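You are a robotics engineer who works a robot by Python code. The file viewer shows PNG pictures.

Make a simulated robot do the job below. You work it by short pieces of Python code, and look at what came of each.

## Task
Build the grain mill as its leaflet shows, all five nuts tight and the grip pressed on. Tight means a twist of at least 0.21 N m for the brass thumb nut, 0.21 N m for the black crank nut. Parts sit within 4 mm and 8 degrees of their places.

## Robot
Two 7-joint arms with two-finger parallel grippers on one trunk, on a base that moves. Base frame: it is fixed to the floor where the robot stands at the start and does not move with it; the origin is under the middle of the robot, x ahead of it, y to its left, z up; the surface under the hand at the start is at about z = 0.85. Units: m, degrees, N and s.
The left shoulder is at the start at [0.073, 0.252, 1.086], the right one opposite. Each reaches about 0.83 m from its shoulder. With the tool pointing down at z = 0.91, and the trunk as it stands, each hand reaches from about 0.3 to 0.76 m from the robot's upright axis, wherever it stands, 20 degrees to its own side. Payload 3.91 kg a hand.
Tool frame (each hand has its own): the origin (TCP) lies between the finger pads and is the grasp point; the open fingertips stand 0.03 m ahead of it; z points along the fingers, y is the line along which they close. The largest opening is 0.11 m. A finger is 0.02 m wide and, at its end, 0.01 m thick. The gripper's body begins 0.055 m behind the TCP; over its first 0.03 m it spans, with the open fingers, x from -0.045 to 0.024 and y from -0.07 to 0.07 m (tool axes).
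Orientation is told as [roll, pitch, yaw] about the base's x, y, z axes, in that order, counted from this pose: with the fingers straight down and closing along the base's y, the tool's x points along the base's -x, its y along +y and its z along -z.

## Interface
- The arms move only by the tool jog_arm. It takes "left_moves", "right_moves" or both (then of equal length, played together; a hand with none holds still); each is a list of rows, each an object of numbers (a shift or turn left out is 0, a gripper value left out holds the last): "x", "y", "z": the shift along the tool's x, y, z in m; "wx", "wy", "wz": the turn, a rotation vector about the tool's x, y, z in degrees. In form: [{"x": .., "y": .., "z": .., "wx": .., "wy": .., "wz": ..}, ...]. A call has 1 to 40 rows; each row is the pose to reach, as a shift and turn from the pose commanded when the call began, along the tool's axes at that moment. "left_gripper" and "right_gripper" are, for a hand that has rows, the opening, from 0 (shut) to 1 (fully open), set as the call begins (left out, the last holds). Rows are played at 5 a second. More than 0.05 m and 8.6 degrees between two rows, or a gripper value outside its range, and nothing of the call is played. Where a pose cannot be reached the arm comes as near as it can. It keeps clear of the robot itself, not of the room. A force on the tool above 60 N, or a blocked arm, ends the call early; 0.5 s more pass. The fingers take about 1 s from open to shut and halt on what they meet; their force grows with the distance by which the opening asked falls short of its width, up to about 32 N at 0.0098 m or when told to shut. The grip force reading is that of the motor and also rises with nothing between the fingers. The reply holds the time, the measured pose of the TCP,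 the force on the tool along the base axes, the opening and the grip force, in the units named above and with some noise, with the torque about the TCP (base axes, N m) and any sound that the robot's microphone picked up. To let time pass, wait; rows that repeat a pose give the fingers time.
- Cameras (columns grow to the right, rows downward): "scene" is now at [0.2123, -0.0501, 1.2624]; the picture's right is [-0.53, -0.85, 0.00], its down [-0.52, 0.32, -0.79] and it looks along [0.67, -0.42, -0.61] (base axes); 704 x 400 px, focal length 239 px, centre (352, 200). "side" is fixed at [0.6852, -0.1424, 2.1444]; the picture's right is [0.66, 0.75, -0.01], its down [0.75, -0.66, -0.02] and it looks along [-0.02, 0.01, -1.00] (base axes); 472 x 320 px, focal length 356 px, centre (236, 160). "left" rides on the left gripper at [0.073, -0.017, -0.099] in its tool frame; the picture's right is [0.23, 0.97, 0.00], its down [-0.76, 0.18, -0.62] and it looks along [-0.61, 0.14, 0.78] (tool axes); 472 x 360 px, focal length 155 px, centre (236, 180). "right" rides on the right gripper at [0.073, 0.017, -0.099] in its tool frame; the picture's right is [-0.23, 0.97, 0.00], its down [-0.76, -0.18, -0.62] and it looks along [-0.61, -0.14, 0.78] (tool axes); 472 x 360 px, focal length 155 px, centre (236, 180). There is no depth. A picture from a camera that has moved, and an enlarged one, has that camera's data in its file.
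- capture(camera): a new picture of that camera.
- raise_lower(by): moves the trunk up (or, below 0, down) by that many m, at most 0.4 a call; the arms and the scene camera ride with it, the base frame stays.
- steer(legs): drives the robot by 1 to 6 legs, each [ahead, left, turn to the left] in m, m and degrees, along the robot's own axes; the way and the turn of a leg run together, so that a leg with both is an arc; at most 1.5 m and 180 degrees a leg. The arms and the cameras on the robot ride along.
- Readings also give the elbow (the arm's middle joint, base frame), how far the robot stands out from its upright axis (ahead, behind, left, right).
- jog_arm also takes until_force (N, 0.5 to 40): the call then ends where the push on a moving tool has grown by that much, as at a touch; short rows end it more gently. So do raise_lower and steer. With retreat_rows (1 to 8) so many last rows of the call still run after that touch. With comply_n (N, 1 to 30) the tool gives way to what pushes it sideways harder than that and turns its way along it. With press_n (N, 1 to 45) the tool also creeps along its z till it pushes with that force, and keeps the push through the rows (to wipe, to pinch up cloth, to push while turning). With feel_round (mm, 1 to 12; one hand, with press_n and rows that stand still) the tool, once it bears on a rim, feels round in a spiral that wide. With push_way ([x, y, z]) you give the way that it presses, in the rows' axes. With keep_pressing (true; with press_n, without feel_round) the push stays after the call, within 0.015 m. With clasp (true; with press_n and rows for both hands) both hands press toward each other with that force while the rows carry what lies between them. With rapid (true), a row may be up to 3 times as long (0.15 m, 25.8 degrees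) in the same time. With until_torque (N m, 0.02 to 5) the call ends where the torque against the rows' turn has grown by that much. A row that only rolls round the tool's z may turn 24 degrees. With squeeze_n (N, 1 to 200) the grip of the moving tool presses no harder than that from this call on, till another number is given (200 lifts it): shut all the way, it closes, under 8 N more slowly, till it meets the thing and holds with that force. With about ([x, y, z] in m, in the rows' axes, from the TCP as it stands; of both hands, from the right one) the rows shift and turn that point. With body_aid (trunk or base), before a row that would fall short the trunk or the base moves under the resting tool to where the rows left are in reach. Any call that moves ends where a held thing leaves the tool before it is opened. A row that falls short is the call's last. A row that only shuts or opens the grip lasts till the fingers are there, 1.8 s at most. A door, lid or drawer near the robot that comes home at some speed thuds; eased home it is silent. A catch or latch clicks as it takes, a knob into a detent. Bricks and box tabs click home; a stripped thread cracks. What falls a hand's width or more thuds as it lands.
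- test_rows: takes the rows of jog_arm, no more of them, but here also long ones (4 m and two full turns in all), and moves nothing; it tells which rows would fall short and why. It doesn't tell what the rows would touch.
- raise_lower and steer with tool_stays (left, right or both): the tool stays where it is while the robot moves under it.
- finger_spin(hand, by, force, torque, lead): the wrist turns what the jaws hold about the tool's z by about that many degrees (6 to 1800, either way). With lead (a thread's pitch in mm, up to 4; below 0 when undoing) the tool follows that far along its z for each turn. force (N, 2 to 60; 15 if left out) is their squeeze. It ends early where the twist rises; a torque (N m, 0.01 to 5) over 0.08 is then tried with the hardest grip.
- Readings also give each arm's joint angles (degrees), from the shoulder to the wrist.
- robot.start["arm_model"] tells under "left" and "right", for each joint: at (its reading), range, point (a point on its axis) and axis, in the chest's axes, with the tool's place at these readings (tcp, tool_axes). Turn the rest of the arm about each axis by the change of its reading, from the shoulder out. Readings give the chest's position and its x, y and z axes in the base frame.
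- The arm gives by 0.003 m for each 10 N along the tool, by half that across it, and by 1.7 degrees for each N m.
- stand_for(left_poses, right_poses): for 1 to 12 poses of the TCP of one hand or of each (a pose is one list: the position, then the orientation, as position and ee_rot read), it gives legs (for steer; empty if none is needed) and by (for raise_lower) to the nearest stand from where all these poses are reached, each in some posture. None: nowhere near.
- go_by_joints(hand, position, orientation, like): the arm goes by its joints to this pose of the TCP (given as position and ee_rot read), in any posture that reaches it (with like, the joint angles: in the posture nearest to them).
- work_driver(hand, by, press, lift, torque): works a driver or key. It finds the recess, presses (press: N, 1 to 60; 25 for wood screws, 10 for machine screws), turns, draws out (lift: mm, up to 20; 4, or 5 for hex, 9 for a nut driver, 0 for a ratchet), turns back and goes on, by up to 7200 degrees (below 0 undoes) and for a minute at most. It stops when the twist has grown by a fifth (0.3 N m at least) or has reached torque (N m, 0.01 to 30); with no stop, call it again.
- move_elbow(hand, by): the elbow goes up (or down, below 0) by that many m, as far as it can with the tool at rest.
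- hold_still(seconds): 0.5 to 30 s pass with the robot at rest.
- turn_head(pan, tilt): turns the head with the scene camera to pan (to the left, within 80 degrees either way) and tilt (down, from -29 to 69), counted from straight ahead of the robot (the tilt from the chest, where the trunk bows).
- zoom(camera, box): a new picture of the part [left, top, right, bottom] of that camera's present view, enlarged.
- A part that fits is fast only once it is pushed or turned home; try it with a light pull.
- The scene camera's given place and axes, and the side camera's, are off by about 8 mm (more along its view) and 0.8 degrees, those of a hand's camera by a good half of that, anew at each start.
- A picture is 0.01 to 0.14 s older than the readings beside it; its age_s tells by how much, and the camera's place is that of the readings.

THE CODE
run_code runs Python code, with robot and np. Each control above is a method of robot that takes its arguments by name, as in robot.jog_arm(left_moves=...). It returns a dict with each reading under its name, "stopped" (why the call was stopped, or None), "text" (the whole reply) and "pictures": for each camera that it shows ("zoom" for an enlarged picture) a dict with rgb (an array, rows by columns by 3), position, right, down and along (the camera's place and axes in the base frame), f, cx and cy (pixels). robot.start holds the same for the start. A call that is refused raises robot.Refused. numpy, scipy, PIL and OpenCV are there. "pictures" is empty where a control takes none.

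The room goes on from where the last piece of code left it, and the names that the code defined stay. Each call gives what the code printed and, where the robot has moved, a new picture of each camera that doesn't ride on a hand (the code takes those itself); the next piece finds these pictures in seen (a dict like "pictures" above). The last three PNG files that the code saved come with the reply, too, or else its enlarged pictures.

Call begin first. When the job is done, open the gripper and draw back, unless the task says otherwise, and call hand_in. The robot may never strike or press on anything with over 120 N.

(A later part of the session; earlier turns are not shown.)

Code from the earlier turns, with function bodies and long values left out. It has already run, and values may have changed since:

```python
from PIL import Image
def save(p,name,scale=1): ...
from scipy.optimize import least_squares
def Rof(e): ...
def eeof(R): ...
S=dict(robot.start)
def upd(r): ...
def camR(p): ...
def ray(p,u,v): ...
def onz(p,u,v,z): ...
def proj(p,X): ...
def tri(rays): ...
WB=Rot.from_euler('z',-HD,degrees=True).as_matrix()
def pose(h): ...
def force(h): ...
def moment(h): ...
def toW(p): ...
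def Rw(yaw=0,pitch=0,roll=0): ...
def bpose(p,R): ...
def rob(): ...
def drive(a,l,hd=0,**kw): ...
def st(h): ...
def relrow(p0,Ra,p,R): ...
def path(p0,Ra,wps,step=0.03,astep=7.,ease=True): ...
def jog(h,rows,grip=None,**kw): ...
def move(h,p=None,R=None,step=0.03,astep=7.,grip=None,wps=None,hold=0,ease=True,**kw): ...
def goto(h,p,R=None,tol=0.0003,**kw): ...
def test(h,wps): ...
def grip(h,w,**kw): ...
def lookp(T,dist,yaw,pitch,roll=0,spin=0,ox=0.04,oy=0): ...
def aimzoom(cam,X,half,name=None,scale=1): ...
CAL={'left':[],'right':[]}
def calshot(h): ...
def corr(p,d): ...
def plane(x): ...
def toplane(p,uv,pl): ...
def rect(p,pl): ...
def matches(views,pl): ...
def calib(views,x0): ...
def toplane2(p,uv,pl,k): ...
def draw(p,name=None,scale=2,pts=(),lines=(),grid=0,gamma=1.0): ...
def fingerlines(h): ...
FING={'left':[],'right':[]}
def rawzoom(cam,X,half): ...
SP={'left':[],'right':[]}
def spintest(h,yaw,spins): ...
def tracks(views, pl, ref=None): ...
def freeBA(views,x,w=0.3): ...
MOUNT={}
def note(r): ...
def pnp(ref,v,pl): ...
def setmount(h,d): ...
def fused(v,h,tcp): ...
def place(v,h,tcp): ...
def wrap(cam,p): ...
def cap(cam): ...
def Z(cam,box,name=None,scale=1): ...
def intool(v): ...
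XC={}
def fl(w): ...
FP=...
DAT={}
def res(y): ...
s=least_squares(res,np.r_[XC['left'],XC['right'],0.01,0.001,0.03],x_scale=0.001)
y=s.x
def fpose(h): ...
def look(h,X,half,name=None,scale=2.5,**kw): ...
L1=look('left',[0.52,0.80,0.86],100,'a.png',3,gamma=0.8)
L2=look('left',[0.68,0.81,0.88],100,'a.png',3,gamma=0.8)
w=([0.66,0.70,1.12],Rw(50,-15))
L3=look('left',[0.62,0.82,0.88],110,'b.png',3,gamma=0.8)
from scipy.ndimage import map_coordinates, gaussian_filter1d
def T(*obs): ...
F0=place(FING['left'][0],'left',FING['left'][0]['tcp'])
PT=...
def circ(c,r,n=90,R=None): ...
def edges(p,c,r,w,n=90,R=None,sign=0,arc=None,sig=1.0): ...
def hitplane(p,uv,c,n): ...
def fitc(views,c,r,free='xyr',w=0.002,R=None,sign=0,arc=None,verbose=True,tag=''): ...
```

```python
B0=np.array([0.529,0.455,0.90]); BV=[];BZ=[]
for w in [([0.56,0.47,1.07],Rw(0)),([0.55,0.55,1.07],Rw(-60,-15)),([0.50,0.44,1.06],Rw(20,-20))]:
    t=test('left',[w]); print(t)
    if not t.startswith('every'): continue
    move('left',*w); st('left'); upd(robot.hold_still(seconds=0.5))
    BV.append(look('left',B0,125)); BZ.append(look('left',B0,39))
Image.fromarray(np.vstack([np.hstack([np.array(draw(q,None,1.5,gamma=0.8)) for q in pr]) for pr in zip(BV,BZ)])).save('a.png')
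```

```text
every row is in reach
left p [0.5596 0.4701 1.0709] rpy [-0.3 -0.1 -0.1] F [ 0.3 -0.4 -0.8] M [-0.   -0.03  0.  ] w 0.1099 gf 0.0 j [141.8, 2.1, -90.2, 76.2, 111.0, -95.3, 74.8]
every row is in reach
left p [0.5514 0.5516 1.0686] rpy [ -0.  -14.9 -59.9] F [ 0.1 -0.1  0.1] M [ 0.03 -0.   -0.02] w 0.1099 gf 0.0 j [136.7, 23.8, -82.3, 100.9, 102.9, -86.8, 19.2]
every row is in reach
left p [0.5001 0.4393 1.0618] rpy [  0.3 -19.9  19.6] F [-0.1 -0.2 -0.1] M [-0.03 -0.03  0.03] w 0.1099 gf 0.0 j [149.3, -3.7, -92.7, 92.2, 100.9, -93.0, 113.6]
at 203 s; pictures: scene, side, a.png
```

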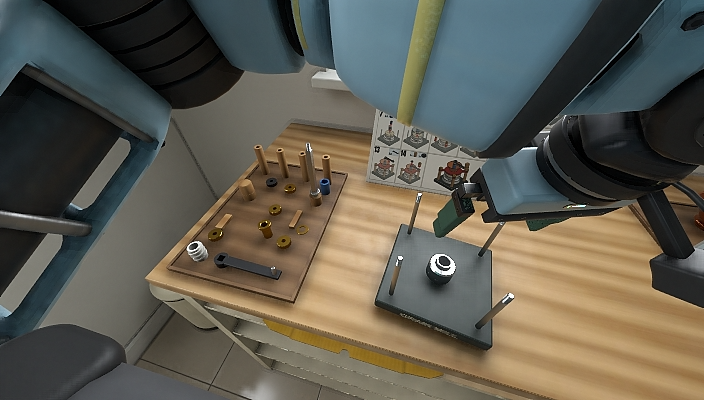

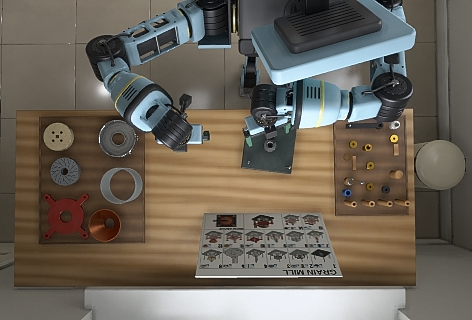

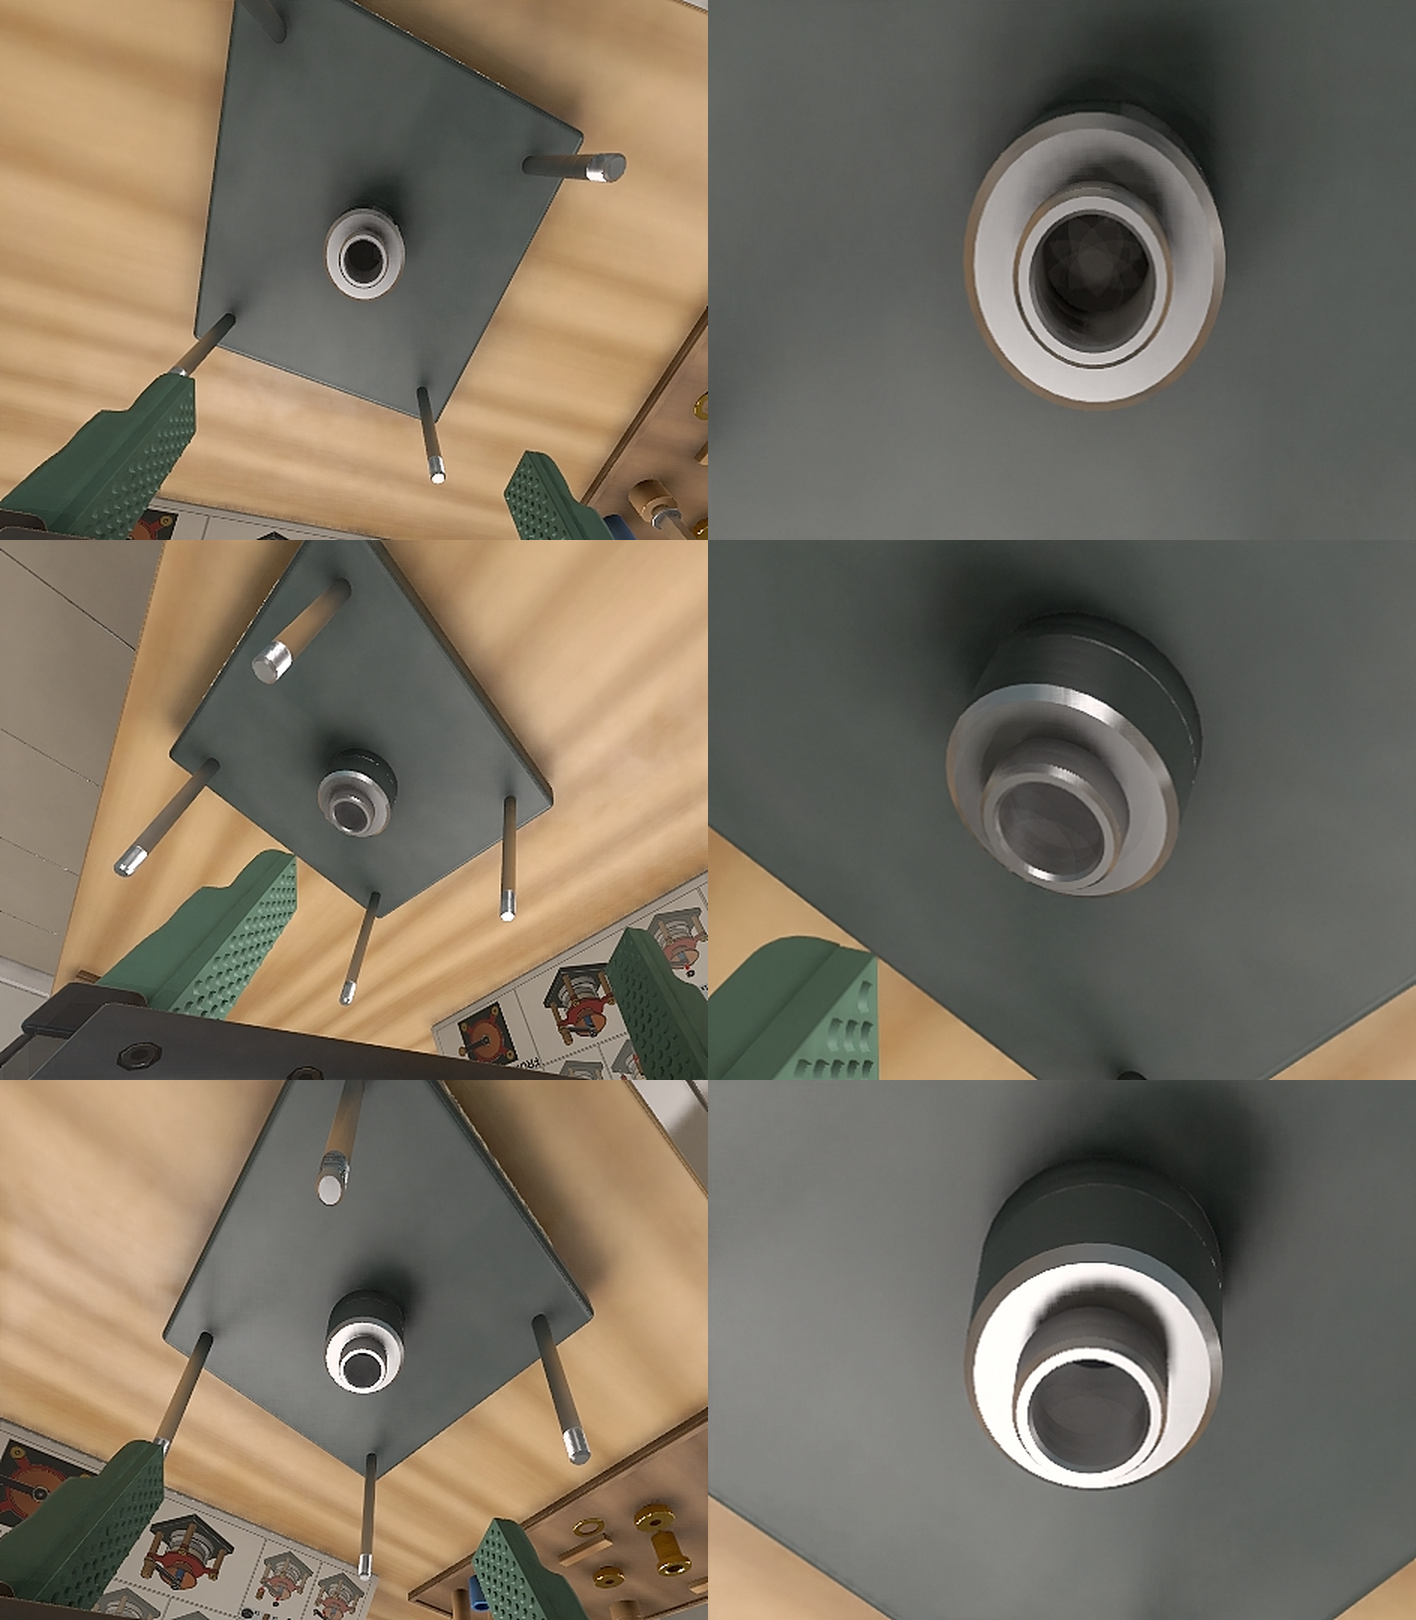

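```python
bt=T((BZ[0],1.5,1092-708,280),(BZ[1],1.5,1052-708,832-540),(BZ[2],1.5,1089-708,1413-1080)); print('boss top',bt)
bs=T((BZ[0],1.5,1094-708,262),(BZ[1],1.5,1063-708,793-540),(BZ[2],1.5,1093-708,1373-1080)); print('shoulder',bs)
for r in(0.0095,0.011): fitc([BZ[0],BZ[2]],bt,r,'xyzr',w=0.0008,tag='top')
for r in(0.019,0.021): fitc([BZ[0],BZ[2]],bs,r,'xyzr',w=0.001,tag='sh')
ROD=dict(nl=T((BV[0],1.5,614,167),(BV[1],1.5,266,668-540),), fl=T((BV[0],1.5,438,477),(BV[1],1.5,508,915-540),(BV[2],1.5,365,1575-1080)),
 nr=T((BV[1],1.5,123,870-540),(BV[2],1.5,330,1190-1080)))
ROD['nl']=T((BV[0],1.5,614,167),(BV[1],1.5,266,668-540),(BV[2],1.5,580,1458-1080))
print(ROD)
print('fr',onz(BV[1],346/1.5,(1000-540)/1.5,ROD['fl'][2]))
print('foot nl',T((BV[0],1.5,529,165),(BV[1],1.5,342,587-540),(BV[2],1.5,541,1322-1080)),'foot fl',T((BV[0],1.5,423,391),(BV[1],1.5,511,801-540),(BV[2],1.5,371,1459-1080)))
print('corners',T((BV[0],1.5,583,135),(BV[2],1.5,593,1314-1080)),T((BV[0],1.5,195,333),(BV[1],1.5,380,917-540),(BV[2],1.5,164,1335-1080)))
move('left',[0.54,0.62,1.07],Rw(0))
move('left',[0.536,0.805,0.97],Rw(0),grip=0.05/0.11); st('left'); upd(robot.hold_still(seconds=0.5))
q=look('left',PT['bush'],39,'a.png',2,lines=[circ(PT['bush'],0.0123)])
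c,r=fitc(q,PT['bush'],0.0123,'xyr')
```

```text
boss top [0.5273 0.4603 0.9153]
shoulder [0.5267 0.4604 0.9038]
top c [0.5277 0.4608 0.9149] d 19.47 n 180 in 0.96 med 0.11
top c [0.527  0.4602 0.9175] d 20.31 n 180 in 1.00 med 0.02
sh c [0.527  0.4602 0.9076] d 39.73 n 180 in 1.00 med 0.04
sh c [0.526  0.4601 0.906 ] d 42.26 n 164 in 0.76 med 0.17
{'nl': array([0.4689, 0.5367, 0.9836]), 'fl': array([0.6033, 0.5186, 0.9837]), 'nr': array([0.4515, 0.4023, 0.9834])}
fr [0.5848 0.3867 0.9837]
foot nl [0.4686 0.5365 0.8779] foot fl [0.603  0.5191 0.8782]
corners [0.451  0.5586 0.8739] [0.6024 0.3611 0.872 ]
left p [0.536  0.8059 0.9696] rpy [0.  0.1 0.2] F [0.3 1.8 0.5] M [ 0.03 -0.02 -0.05] w 0.05 gf 0.0 j [132.3, 58.2, -93.3, 114.2, 98.6, -93.7, 56.1]
Traceback (most recent call last):
  File "code27", line 16, in <module>
    c,r=fitc(q,PT['bush'],0.0123,'xyr')
        ~~~~^^^^^^^^^^^^^^^^^^^^^^^^^^^
  File "code25", line 49, in fitc
    s=least_squares(res,x[idx],loss='soft_l1',f_scale=0.15,x_scale=0.001); s=least_squares(res,s.x,loss='cauchy',f_scale=0.15,x_scale=0.001); x[idx]=s.x
  File "code25", line 48, in res
    return np.concatenate([(np.linalg.norm(hitplane(p,e,z[:3],n)-z[:3],axis=1)-z[3])*1000 for p,e in zip(views,E) if len(e)])
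           ~~~~~~~~~~~~~~^^^^^^^^^^^^^^^^^^^^^^^^^^^^^^^^^^^^^^^^^^^^^^^^^^^^^^^^^^^^^^^^^^^^^^^^^^^^^^^^^^^^^^^^^^^^^^^^^^^^
ValueError: need at least one array to concatenate
at 208 s; pictures: scene, side, a.png
```

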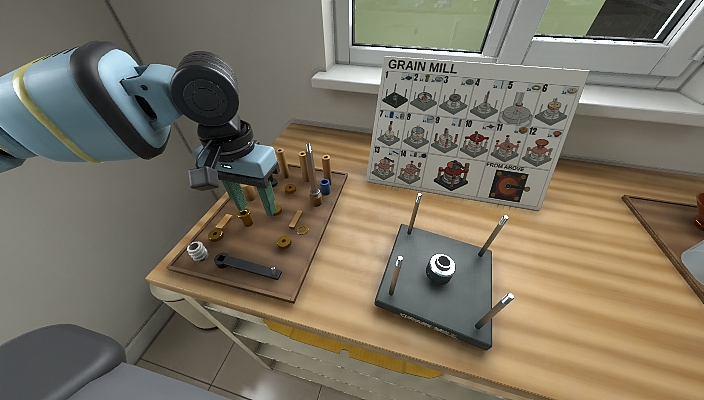

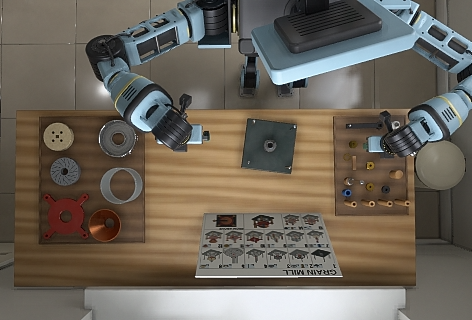

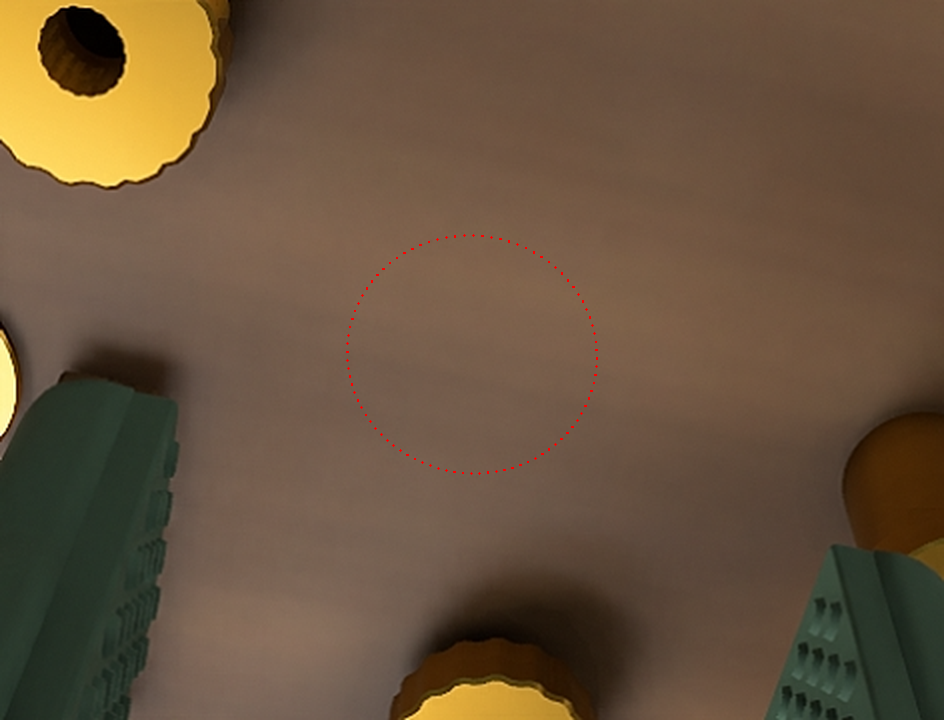

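```python
print(S['text'])
move('left',[0.56,0.80,1.06],Rw(0),grip=1); st('left'); upd(robot.hold_still(seconds=0.5))
L4=look('left',[0.56,0.80,0.86],110,'a.png',2.5,gamma=0.8,pts=[PT[k] for k in PT])
Z('scene',[165,130,365,300],'b.png',2)
```

```text
t: 207.7
left_position: [0.9335, 0.2547, 0.9697]
left_ee_rot: [0.1, 0.1, -40.9]
left_contact_force: [-0.2, 0.0, -0.5]
left_mean force: [0.09, 0.4, 0.19]
left_moment: [0.02, 0.02, 0.01]
left_gripper_width: 0.05
left_gripper_force: 0.1
left_joint angles: [132.3, 58.1, -93.4, 114.2, 98.6, -93.8, 56.1]
left_elbow: [0.9399, 0.5632, 1.1358]
right_position: [0.5237, -0.1898, 1.1524]
right_ee_rot: [0.1, 0.1, -41.2]
right_contact_force: [0.1, 0.3, 0.4]
right_mean force: [0.1, -0.3, 0.71]
right_moment: [-0.01, -0.01, 0.02]
right_gripper_width: 0.1102
right_gripper_force: 0.0
right_joint angles: [154.7, 57.1, -91.3, 100.9, -64.9, 113.0, -130.8]
right_elbow: [0.242, -0.2036, 1.2123]
trunk travel left (down, up): [-0.36, 0.155]
robot x, y, heading: [0.3989, 0.3459, -40.8]
stands out: [0.515, 0.304, 0.587, 0.584]
chest position: [0.4405, 0.3107, 1.1041]
chest axes: [[0.6542, -0.5654, -0.5023], [0.6539, 0.7566, 0.0], [0.38, -0.3285, 0.8647]]
head pan, tilt: [14.9, 45.0]
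left p [0.5582 0.802  1.064 ] rpy [ 0.1 -0.2 -0.3] F [ 0.2 -0.2 -0.1] M [-0.02 -0.01  0.  ] w 0.11 gf 0.0 j [140.9, 52.2, -90.0, 103.3, 106.4, -102.9, 52.4]
at 210 s; pictures: scene, side, a.png, b.png
```

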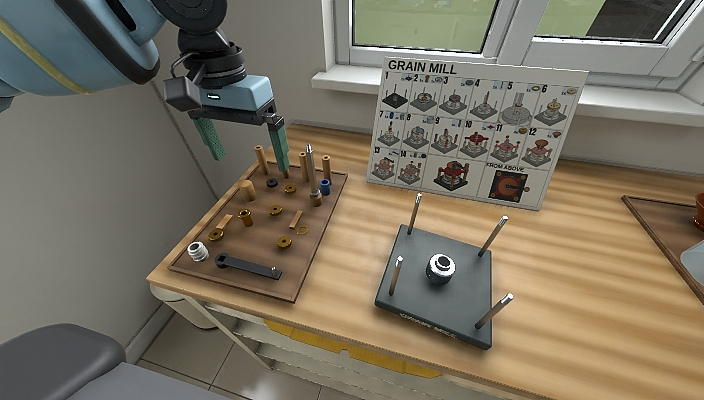

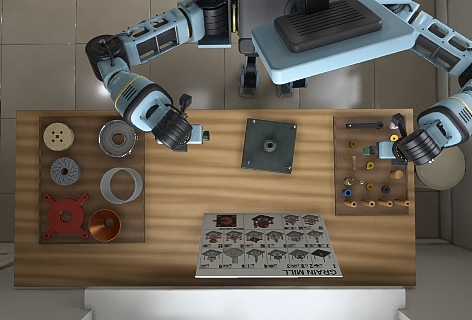

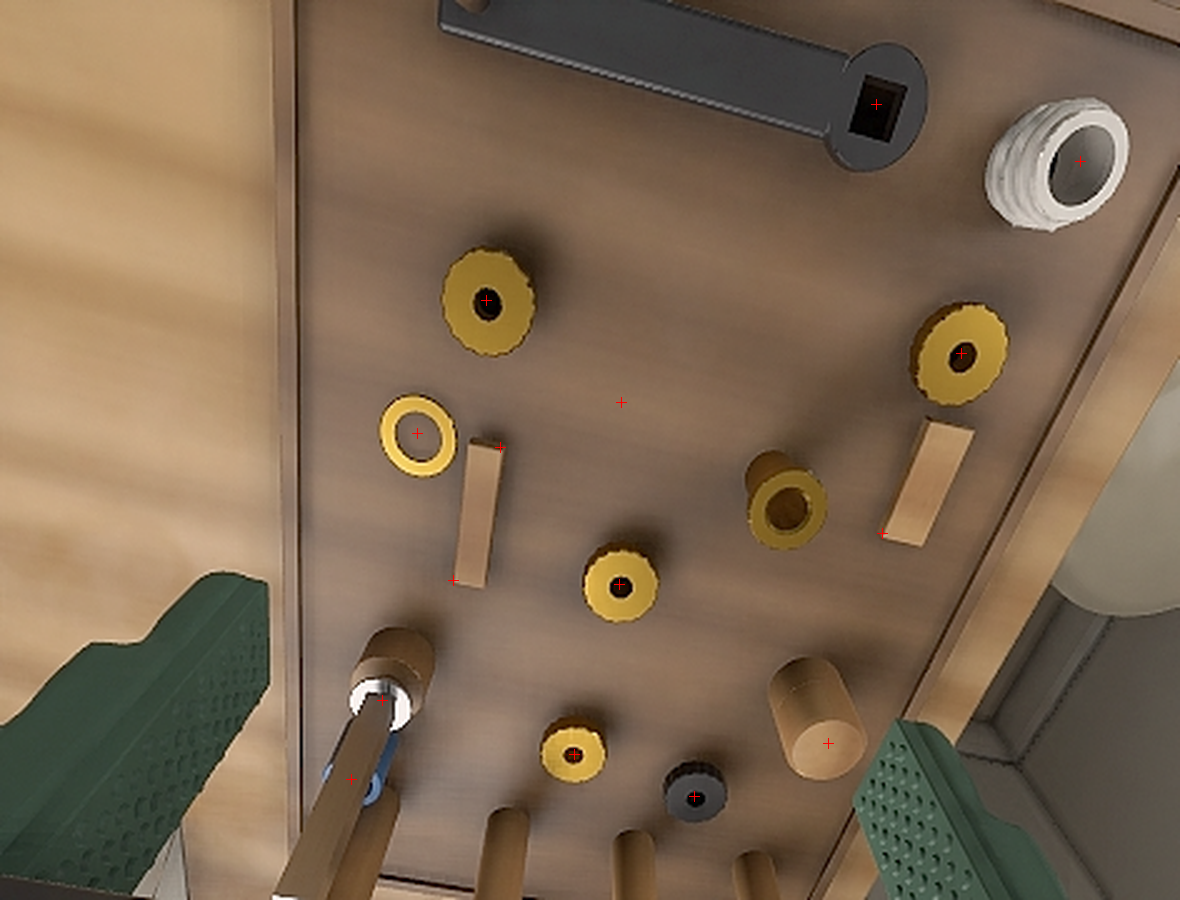

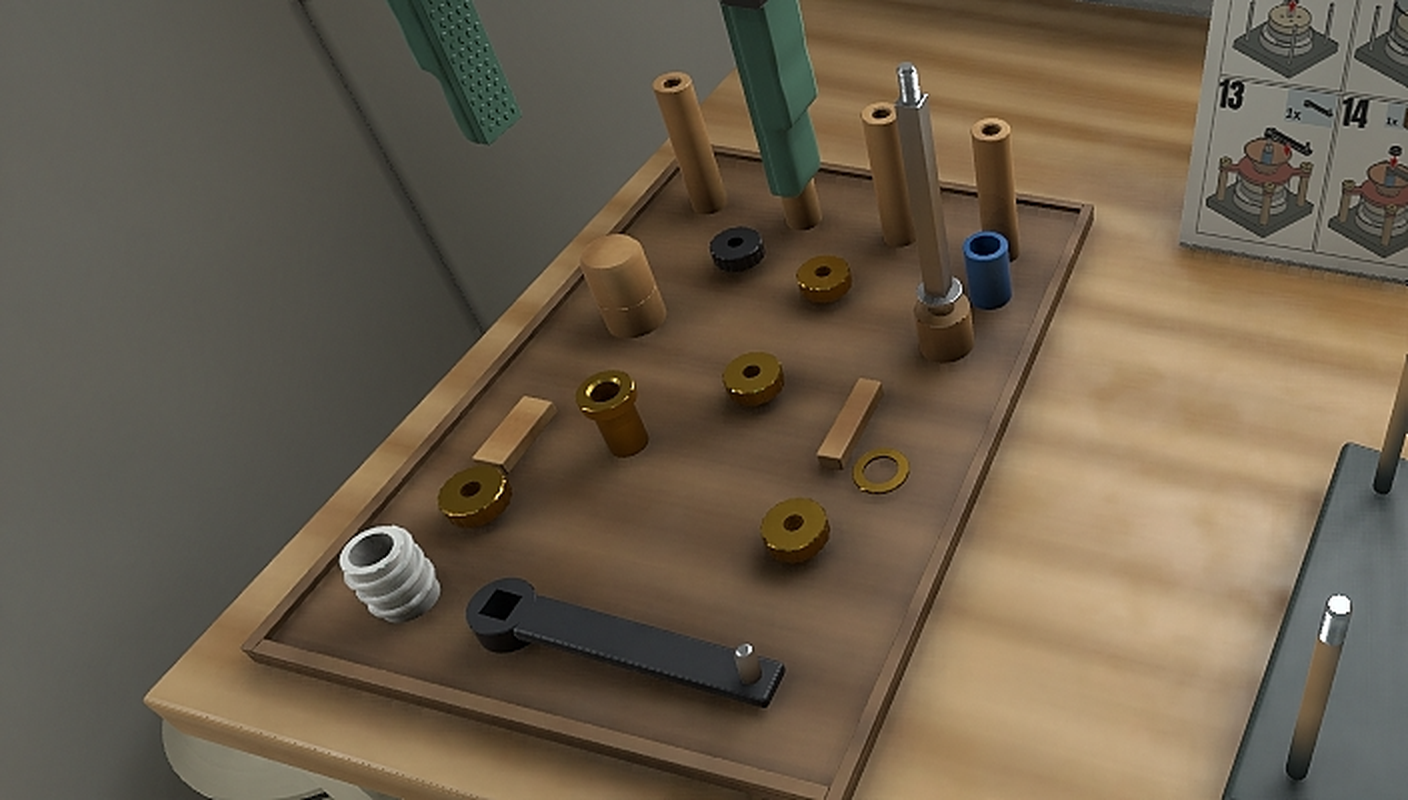

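```python
def rel(h,d,R=None,**kw): return move(h,pose(h)[0]+np.array(d,float),R,**kw)
def settle(t=0.5): return upd(robot.hold_still(seconds=t))
def tcp(h): return cap(h)['tcp']
def to(h,p,R=None,**kw):
    return rel(h,np.array(p,float)-tcp(h)[0],R,**kw)
def measure(h,c,r,free='xy',w=0.002,half=39,name='a.png',scale=2,extra=(),gamma=0.8,**kw):
    q=look(h,c,half); c,r=fitc(q,c,r,free,w=w,**kw); p,R=q['tcp']
    print('   in tool mm',(R.T@(c-p)*1000).round(2),'world delta',((c-p)*1000).round(2))
    if name: draw(q,name,scale,lines=[circ(c,r)]+[circ(c+[0,0,dz],rr) for dz,rr in extra],gamma=gamma)
    return c,r,q
c=onz(L4,788/2.5,509/2.5,0.896); print(c)
to('left',[c[0],c[1],0.96],Rw(0),grip=0.05/0.11); settle()
c,r,q=measure('left',c,0.0123,'xyr',extra=[(-0.04,0.009),(-0.006,0.0123)])
```

```text
[0.5539 0.8637 0.896 ]
 c [0.5531 0.8638 0.896 ] d 24.03 n 90 in 0.93 med 0.01
   in tool mm [-0.95  1.99 61.34] world delta [  0.98   2.08 -61.34]
at 212 s; pictures: scene, side, a.png
```

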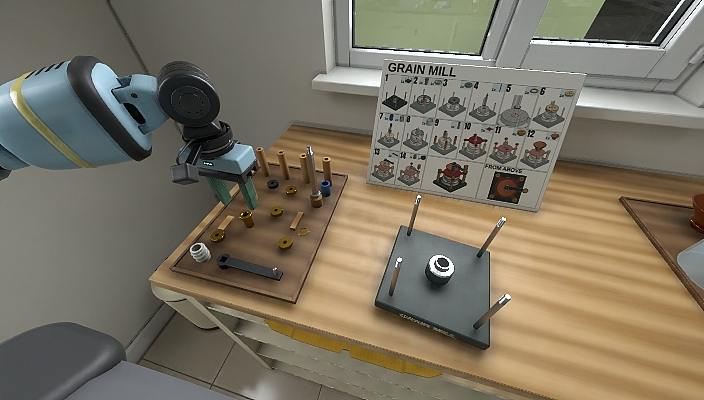

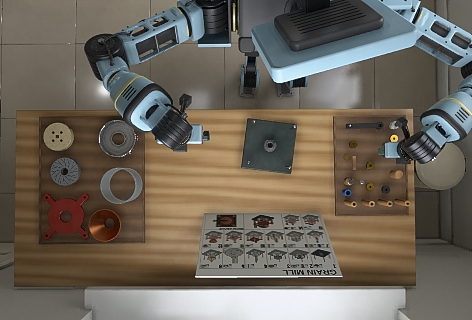

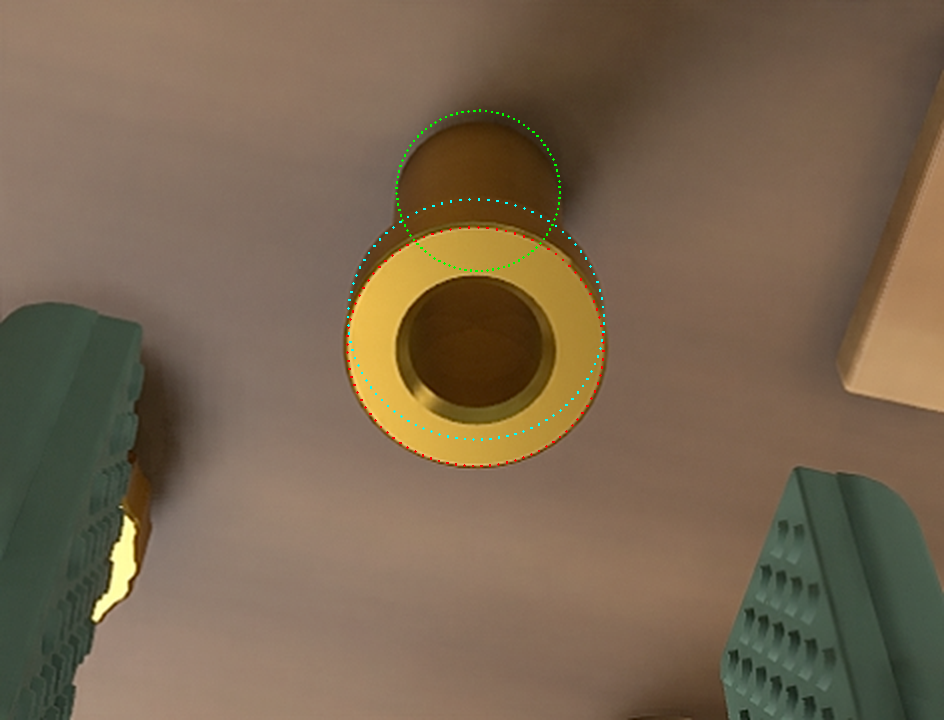

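```python
PT['bush']=c
to('left',[c[0],c[1],0.921],Rw(0),step=0.015); settle()
c,r,q=measure('left',c,0.012,'xyz',name=None)
d=c-q['tcp'][0]
rel('left',[d[0],d[1],d[2]+0.0235]); settle()
c,r,q=measure('left',c,0.012,'xyz',name='a.png')
grip('left',0,squeeze_n=20); settle(); st('left')
c,r,q=measure('left',c,0.012,'xyz',name=None)
rel('left',[0,0,0.06],step=0.02); settle(); st('left')
p,R=tcp('left'); cT=q['tcp'][1].T@(c-q['tcp'][0])
c,r,q=measure('left',p+R@cT,0.012,'xyz',name='b.png',extra=[(-0.039,0.009)])
```

```text
c [0.5536 0.8637 0.8955] d 24.00 n 90 in 0.93 med 0.02
   in tool mm [ 0.37 -0.12 26.44] world delta [ -0.35  -0.11 -26.44]
 c [0.5535 0.8637 0.8968] d 24.00 n 90 in 0.90 med 0.02
   in tool mm [-0.34  1.08 23.51] world delta [  0.35   1.12 -23.51]
left p [0.5533 0.8632 0.9198] rpy [ 0.1 -0.1  0.2] F [0.3 0.3 0. ] M [ 0.01 -0.01  0.02] w 0.0232 gf 18.7 j [124.7, 63.4, -94.8, 109.2, 92.0, -89.0, 45.7]
 c [0.553  0.8624 0.8977] d 24.00 n 90 in 0.77 med 0.06
   in tool mm [ 0.22 -0.26 22.7 ] world delta [ -0.21  -0.23 -22.7 ]
left p [0.5556 0.8641 0.9795] rpy [0.1 0.  0.1] F [ 0.7 -0.2 -0.5] M [0.   0.   0.03] w 0.0232 gf 18.4 j [129.7, 62.7, -91.6, 107.6, 96.7, -95.8, 45.1]
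 c [0.5552 0.8632 0.9567] d 24.00 n 90 in 0.80 med 0.07
   in tool mm [ 0.25 -0.24 22.64] world delta [ -0.22  -0.2  -22.64]
at 219 s; pictures: scene, side, a.png, b.png
```

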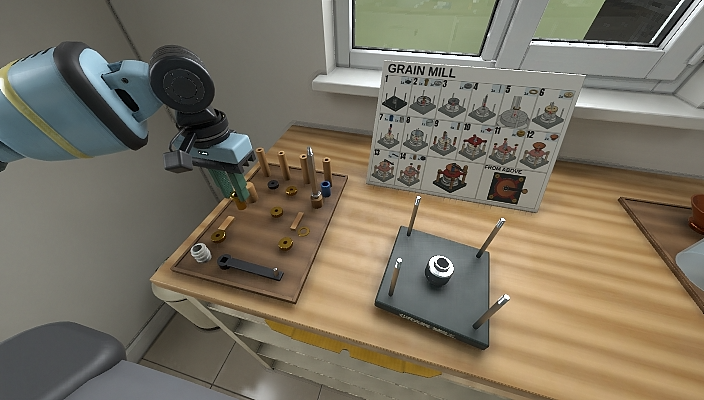

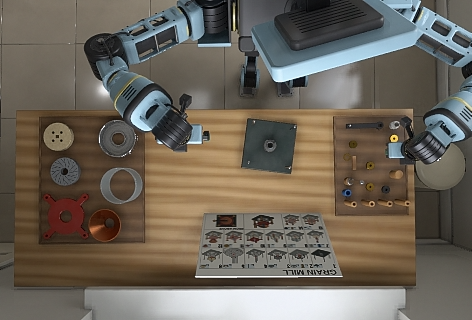

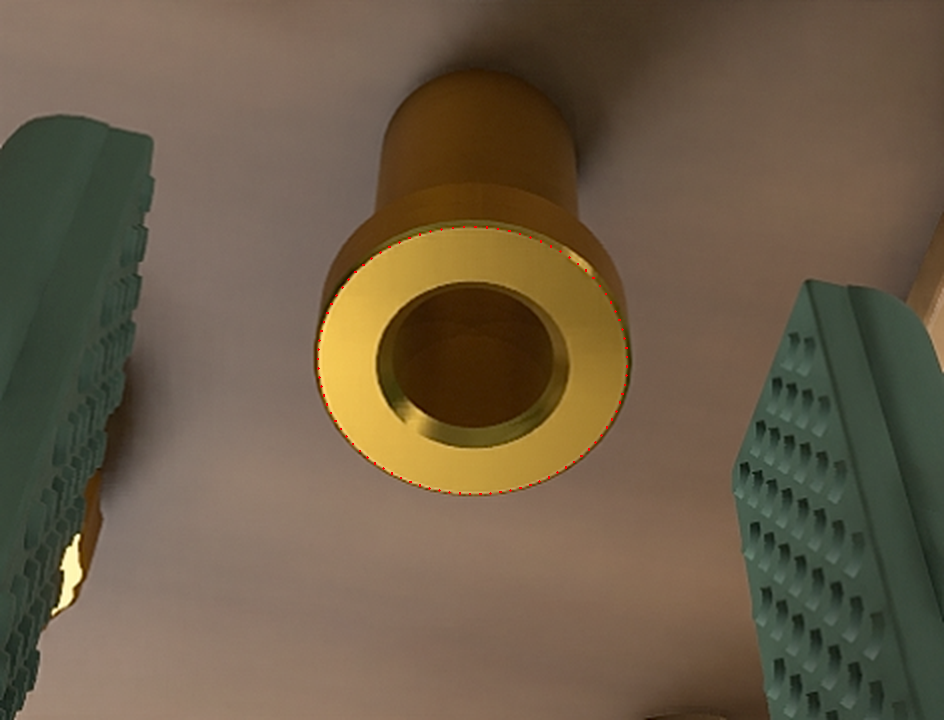

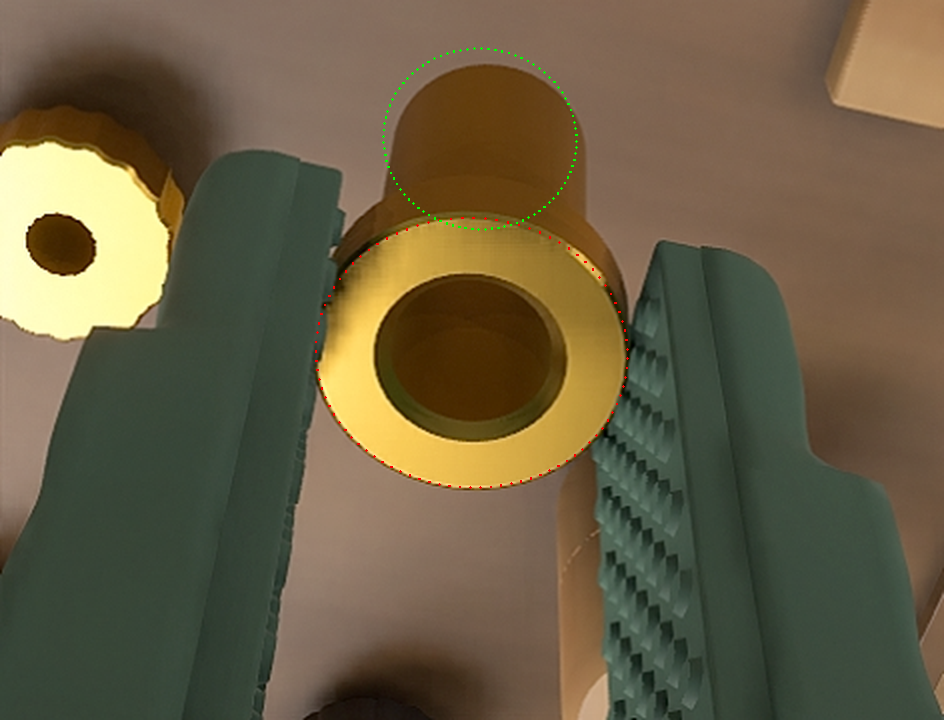

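```python
BOSS=np.array([0.527,0.4602,0.9170])
move('left',wps=[([0.55,0.86,1.075],Rw(0)),([0.527,0.4602,1.075],Rw(0))])
to('left',[0.527,0.4602,1.005],Rw(0),step=0.02); settle(); st('left')
q=look('left',BOSS+[0,0,0.015],39)
c1,r1=fitc(q,[0.527,0.4602,0.9076],0.01987,'xyr',w=0.0015); c2,r2=fitc(q,BOSS+[0,0,0.0005],0.01015,'xyr',w=0.001)
p,R=q['tcp']; print((c1-p)*1000,(c2-p)*1000)
draw(q,'a.png',2,lines=[circ(c1,r1),circ(c2,r2),circ(p+R@[0.0002,0.0006,0.06],0.0088)],gamma=0.8)
look('scene',BOSS+[0,0,0.02],58,'b.png',1.5,lines=[circ(c2,r2)])
```

```text
left p [0.5284 0.46   1.0047] rpy [0.3 0.1 0.3] F [-0.2  0.1 -0.4] M [0.01 0.02 0.01] w 0.0232 gf 18.3 j [134.4, 2.4, -91.6, 86.4, 104.9, -90.2, 83.8]
 c [0.5272 0.4606 0.9076] d 39.56 n 80 in 0.95 med 0.02
 c [0.5274 0.4606 0.9175] d 19.98 n 75 in 0.91 med 0.10
[ -1.5918   1.0977 -97.084 ] [ -1.3566   1.1307 -87.184 ]
at 226 s; pictures: scene, side, a.png, b.png
```

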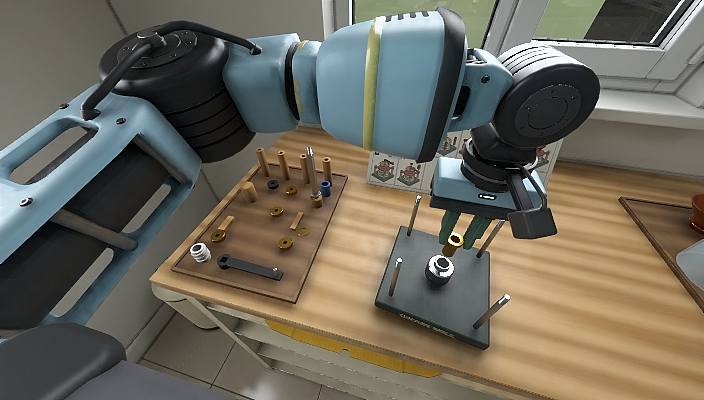

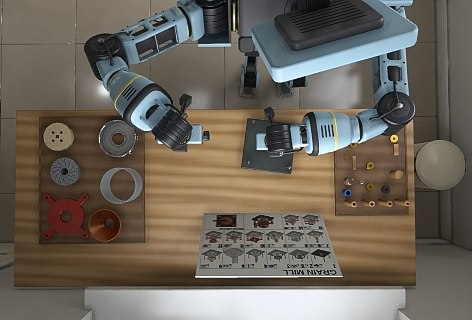

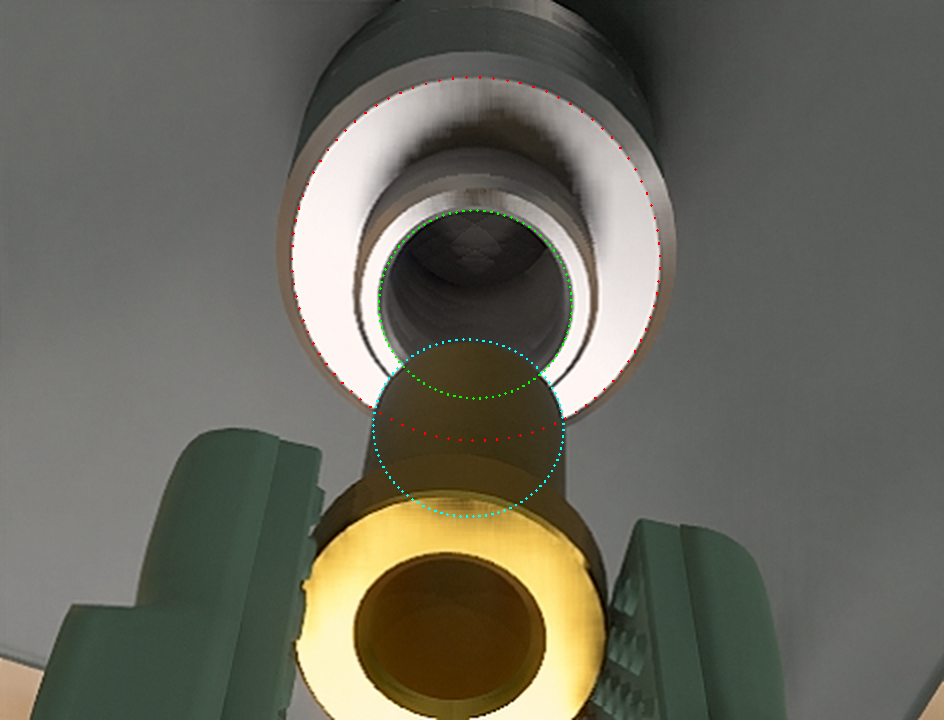

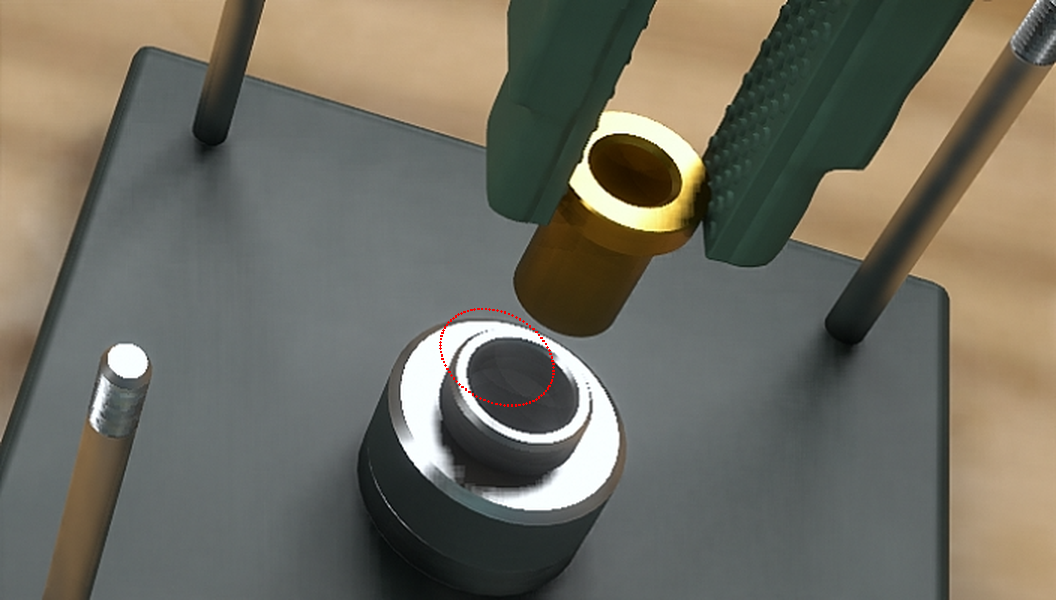

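```python
def mf(h,t=0.6):
    r=settle(t); return WB@np.array(r[h+'_mean force'])
def down(h,dist,f=5,step=0.002,lat=(0,0),**kw):
    p0,R=pose(h); n=min(40,max(1,int(np.ceil(dist/step)))); D=np.array([lat[0],lat[1],-dist])
    rows=[relrow(p0,R,p0+D*(i+1)/n,R) for i in range(n)]
    r=jog(h,rows,until_force=f,**kw); F=mf(h); p=tcp(h)[0]
    print('   down: stopped',r['stopped'],'tcp',p,'F',F.round(1),'M',moment(h).round(2)); return r,p,F
tip=np.array([0.0002,0.0006,0.06])
def laterr(h,c,r,tip,w=0.0015,name=None,half=39,free='xy',rt=None,**kw):
    q=look(h,c,half); c,r=fitc(q,c,r,free,w=w,**kw); p,R=q['tcp']; t=p+R@tip; e=c-t; print('   target - tip mm',(e*1000).round(2))
    if name: draw(q,name,2,lines=[circ(c,r)]+([circ(t,rt)] if rt else []),gamma=0.8)
    return e,c
SH=np.array([0.5272,0.4606,0.9076])
e,_=laterr('left',SH,0.0198,tip)
rel('left',[e[0],e[1],e[2]+0.010+0.005],Rw(0),step=0.01); settle()
e,_=laterr('left',SH,0.0198,tip,name='a.png',rt=0.0088)
r,p,F=down('left',0.015,5,lat=e[:2]*0.8)
e,_=laterr('left',SH,0.0198,tip,name='b.png',rt=0.0088)
```

```text
c [0.5272 0.4606 0.9076] d 39.60 n 78 in 0.99 med 0.03
   target - tip mm [ -1.38   0.2  -37.09]
 c [0.5267 0.4594 0.9076] d 39.60 n 84 in 0.89 med 0.08
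   target - tip mm [  1.88   0.42 -16.41]
   down: stopped None tcp [0.5268 0.4598 0.9683] F [ 0.   0.1 -0.6] M [ 0.01 -0.    0.  ]
 c [0.5261 0.4598 0.9076] d 39.60 n 85 in 0.82 med 0.08
   target - tip mm [-0.67 -0.3  -0.68]
at 231 s; pictures: scene, side, a.png, b.png
```

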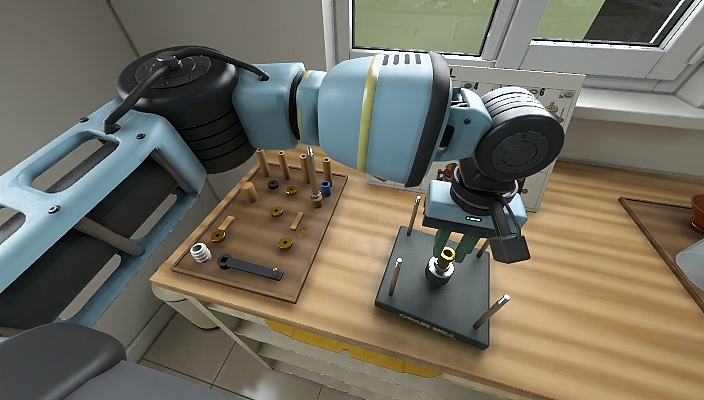

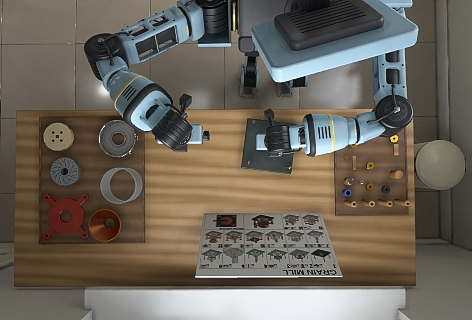

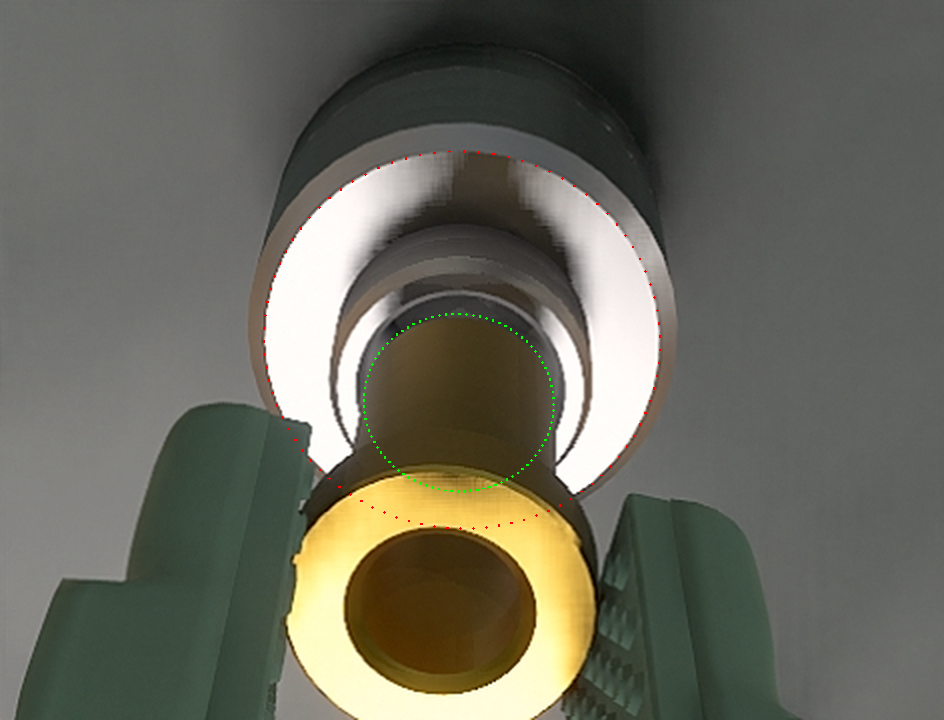

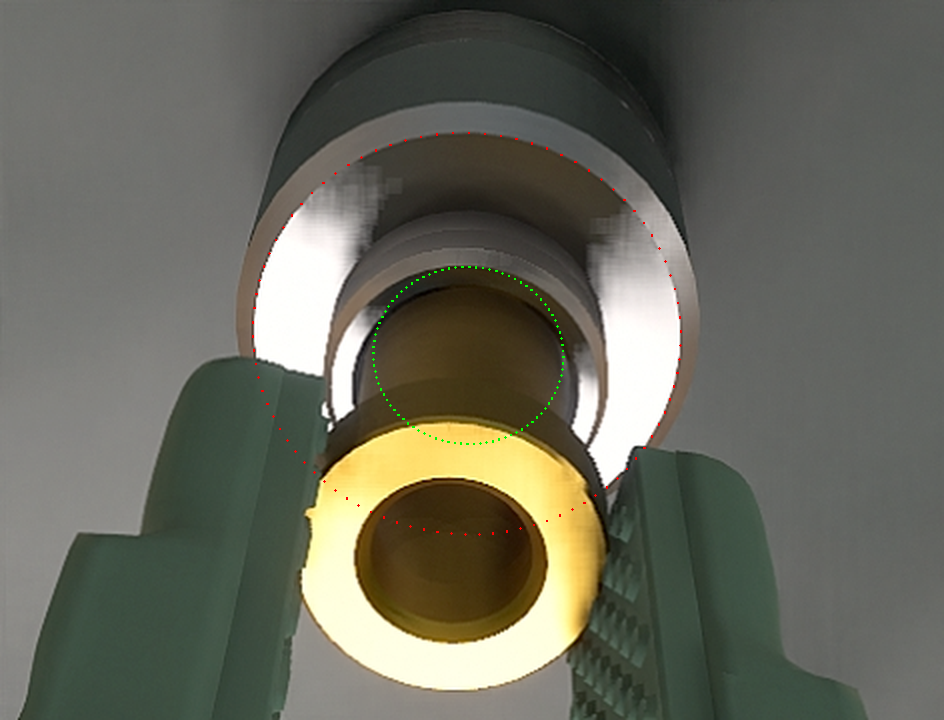

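```python
r,p,F=down('left',0.03,6,lat=e[:2]*0.5)
e,_=laterr('left',SH,0.0198,tip,name='a.png',rt=0.0088)
```

```text
>> stopped in row 14 (left hand): the force on the tool changed by as much as was asked; the commanded pose now lies on the row's line, as far along as the tool got
   down: stopped stopped in row 14 (left hand): the force on the tool changed by as much as was asked; the commanded pose now lies on the row's line, as far along as the tool got tcp [0.5276 0.4596 0.9478] F [-0.3  1.6  0.2] M [ 0.04  0.02 -0.01]
 c [0.5269 0.4599 0.9076] d 39.60 n 66 in 0.71 med 0.07
   target - tip mm [-0.55 -0.18 19.77]
at 235 s; pictures: scene, side, a.png
```

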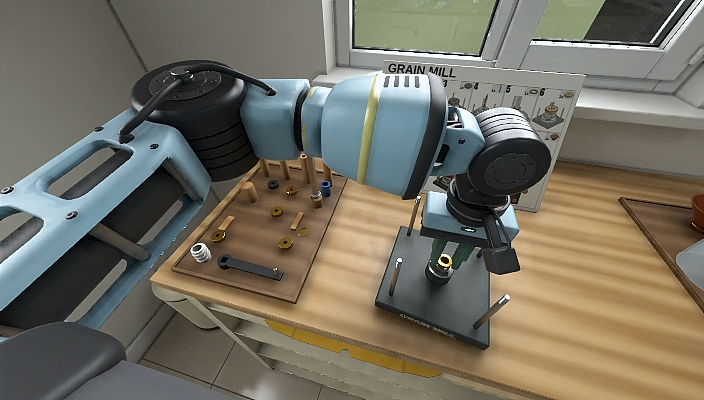

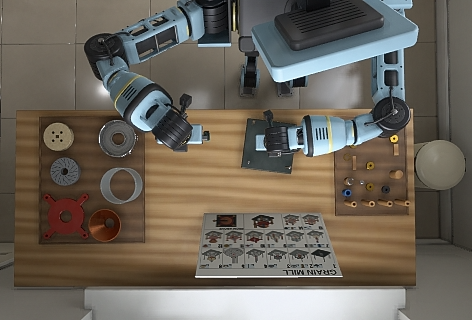

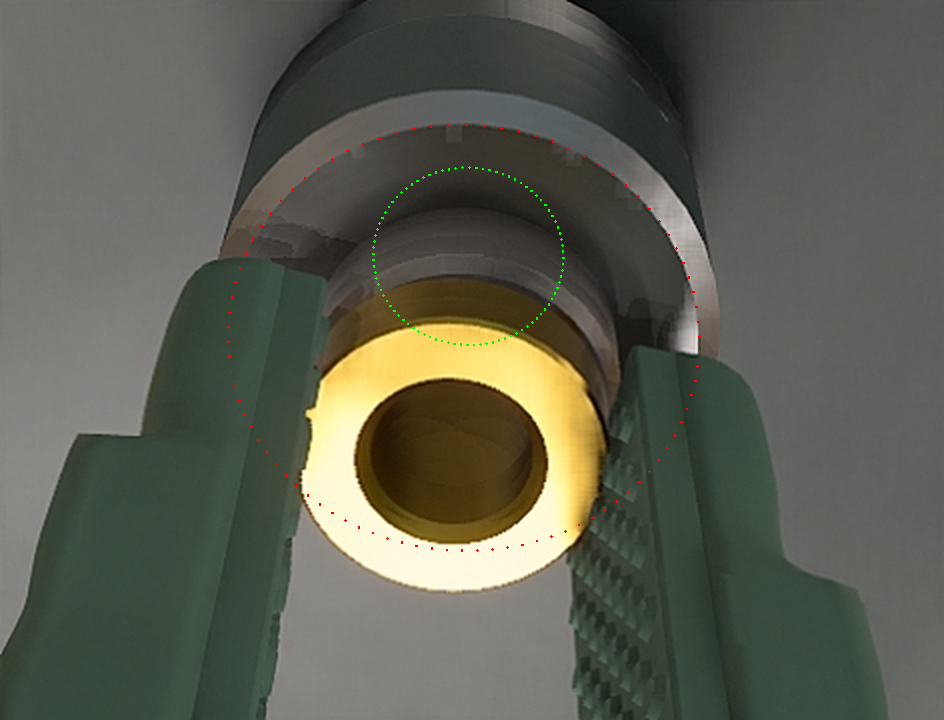

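```python
grip('left',0.04); settle()
c,r,q=measure('left',[0.527,0.460,0.924],0.012,'xyz',name=None); fitc(q,SH,0.0198,'xyz')
rel('left',[0,0,0.015]); grip('left',0.012); 
r,p,F=down('left',0.015,8); print('top z by touch',p[2]-0.03)
rel('left',[0,0,0.05],grip=0.05/0.11); settle()
c,r,q=measure('left',[0.527,0.460,0.924],0.012,'xyz',name='a.png'); fitc(q,SH,0.0198,'xyz')
move('left',wps=[([0.527,0.46,1.09],Rw(0)),([0.50,0.74,1.12],Rw(0))])
print(robot.stand_for(right_poses=[bpose([0.53,0.46,0.95],Rw(0)),bpose([0.53,0.46,1.1],Rw(0)),bpose([0.50,-0.10,0.90],Rw(0)),bpose([0.60,-0.28,0.90],Rw(0)),bpose([0.48,-0.31,0.90],Rw(0))]))
```

```text
c [0.5269 0.4596 0.9245] d 24.00 n 90 in 0.84 med 0.03
   in tool mm [ 0.62  0.2  23.34] world delta [ -0.61   0.13 -23.34]
 c [0.5272 0.4599 0.9068] d 39.60 n 76 in 0.89 med 0.03
  >> stopped in row 8 (left hand): the force on the tool changed by as much as was asked; the commanded pose now lies on the row's line, as far along as the tool got
   down: stopped stopped in row 8 (left hand): the force on the tool changed by as much as was asked; the commanded pose now lies on the row's line, as far along as the tool got tcp [0.5264 0.4585 0.9541] F [-0.  -0.2  0.5] M [-0.01 -0.02 -0.01]
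top z by touch 0.9241151068542424
 c [0.5255 0.4589 0.928 ] d 24.00 n 90 in 0.71 med 0.08
   in tool mm [ 2.71  1.54 76.11] world delta [ -2.55   1.37 -76.12]
 c [0.5267 0.4593 0.9079] d 39.60 n 90 in 0.96 med 0.02
{'stopped': None, 'text': 'legs: [[0.0, -0.225, 0.0], [0.0, 0.0, 30.0]]\nby: 0.0', 'legs': [[0.0, -0.225, 0.0], [0.0, 0.0, 30.0]], 'by': 0.0, 'pictures': {}}
at 246 s; pictures: scene, side, a.png
```

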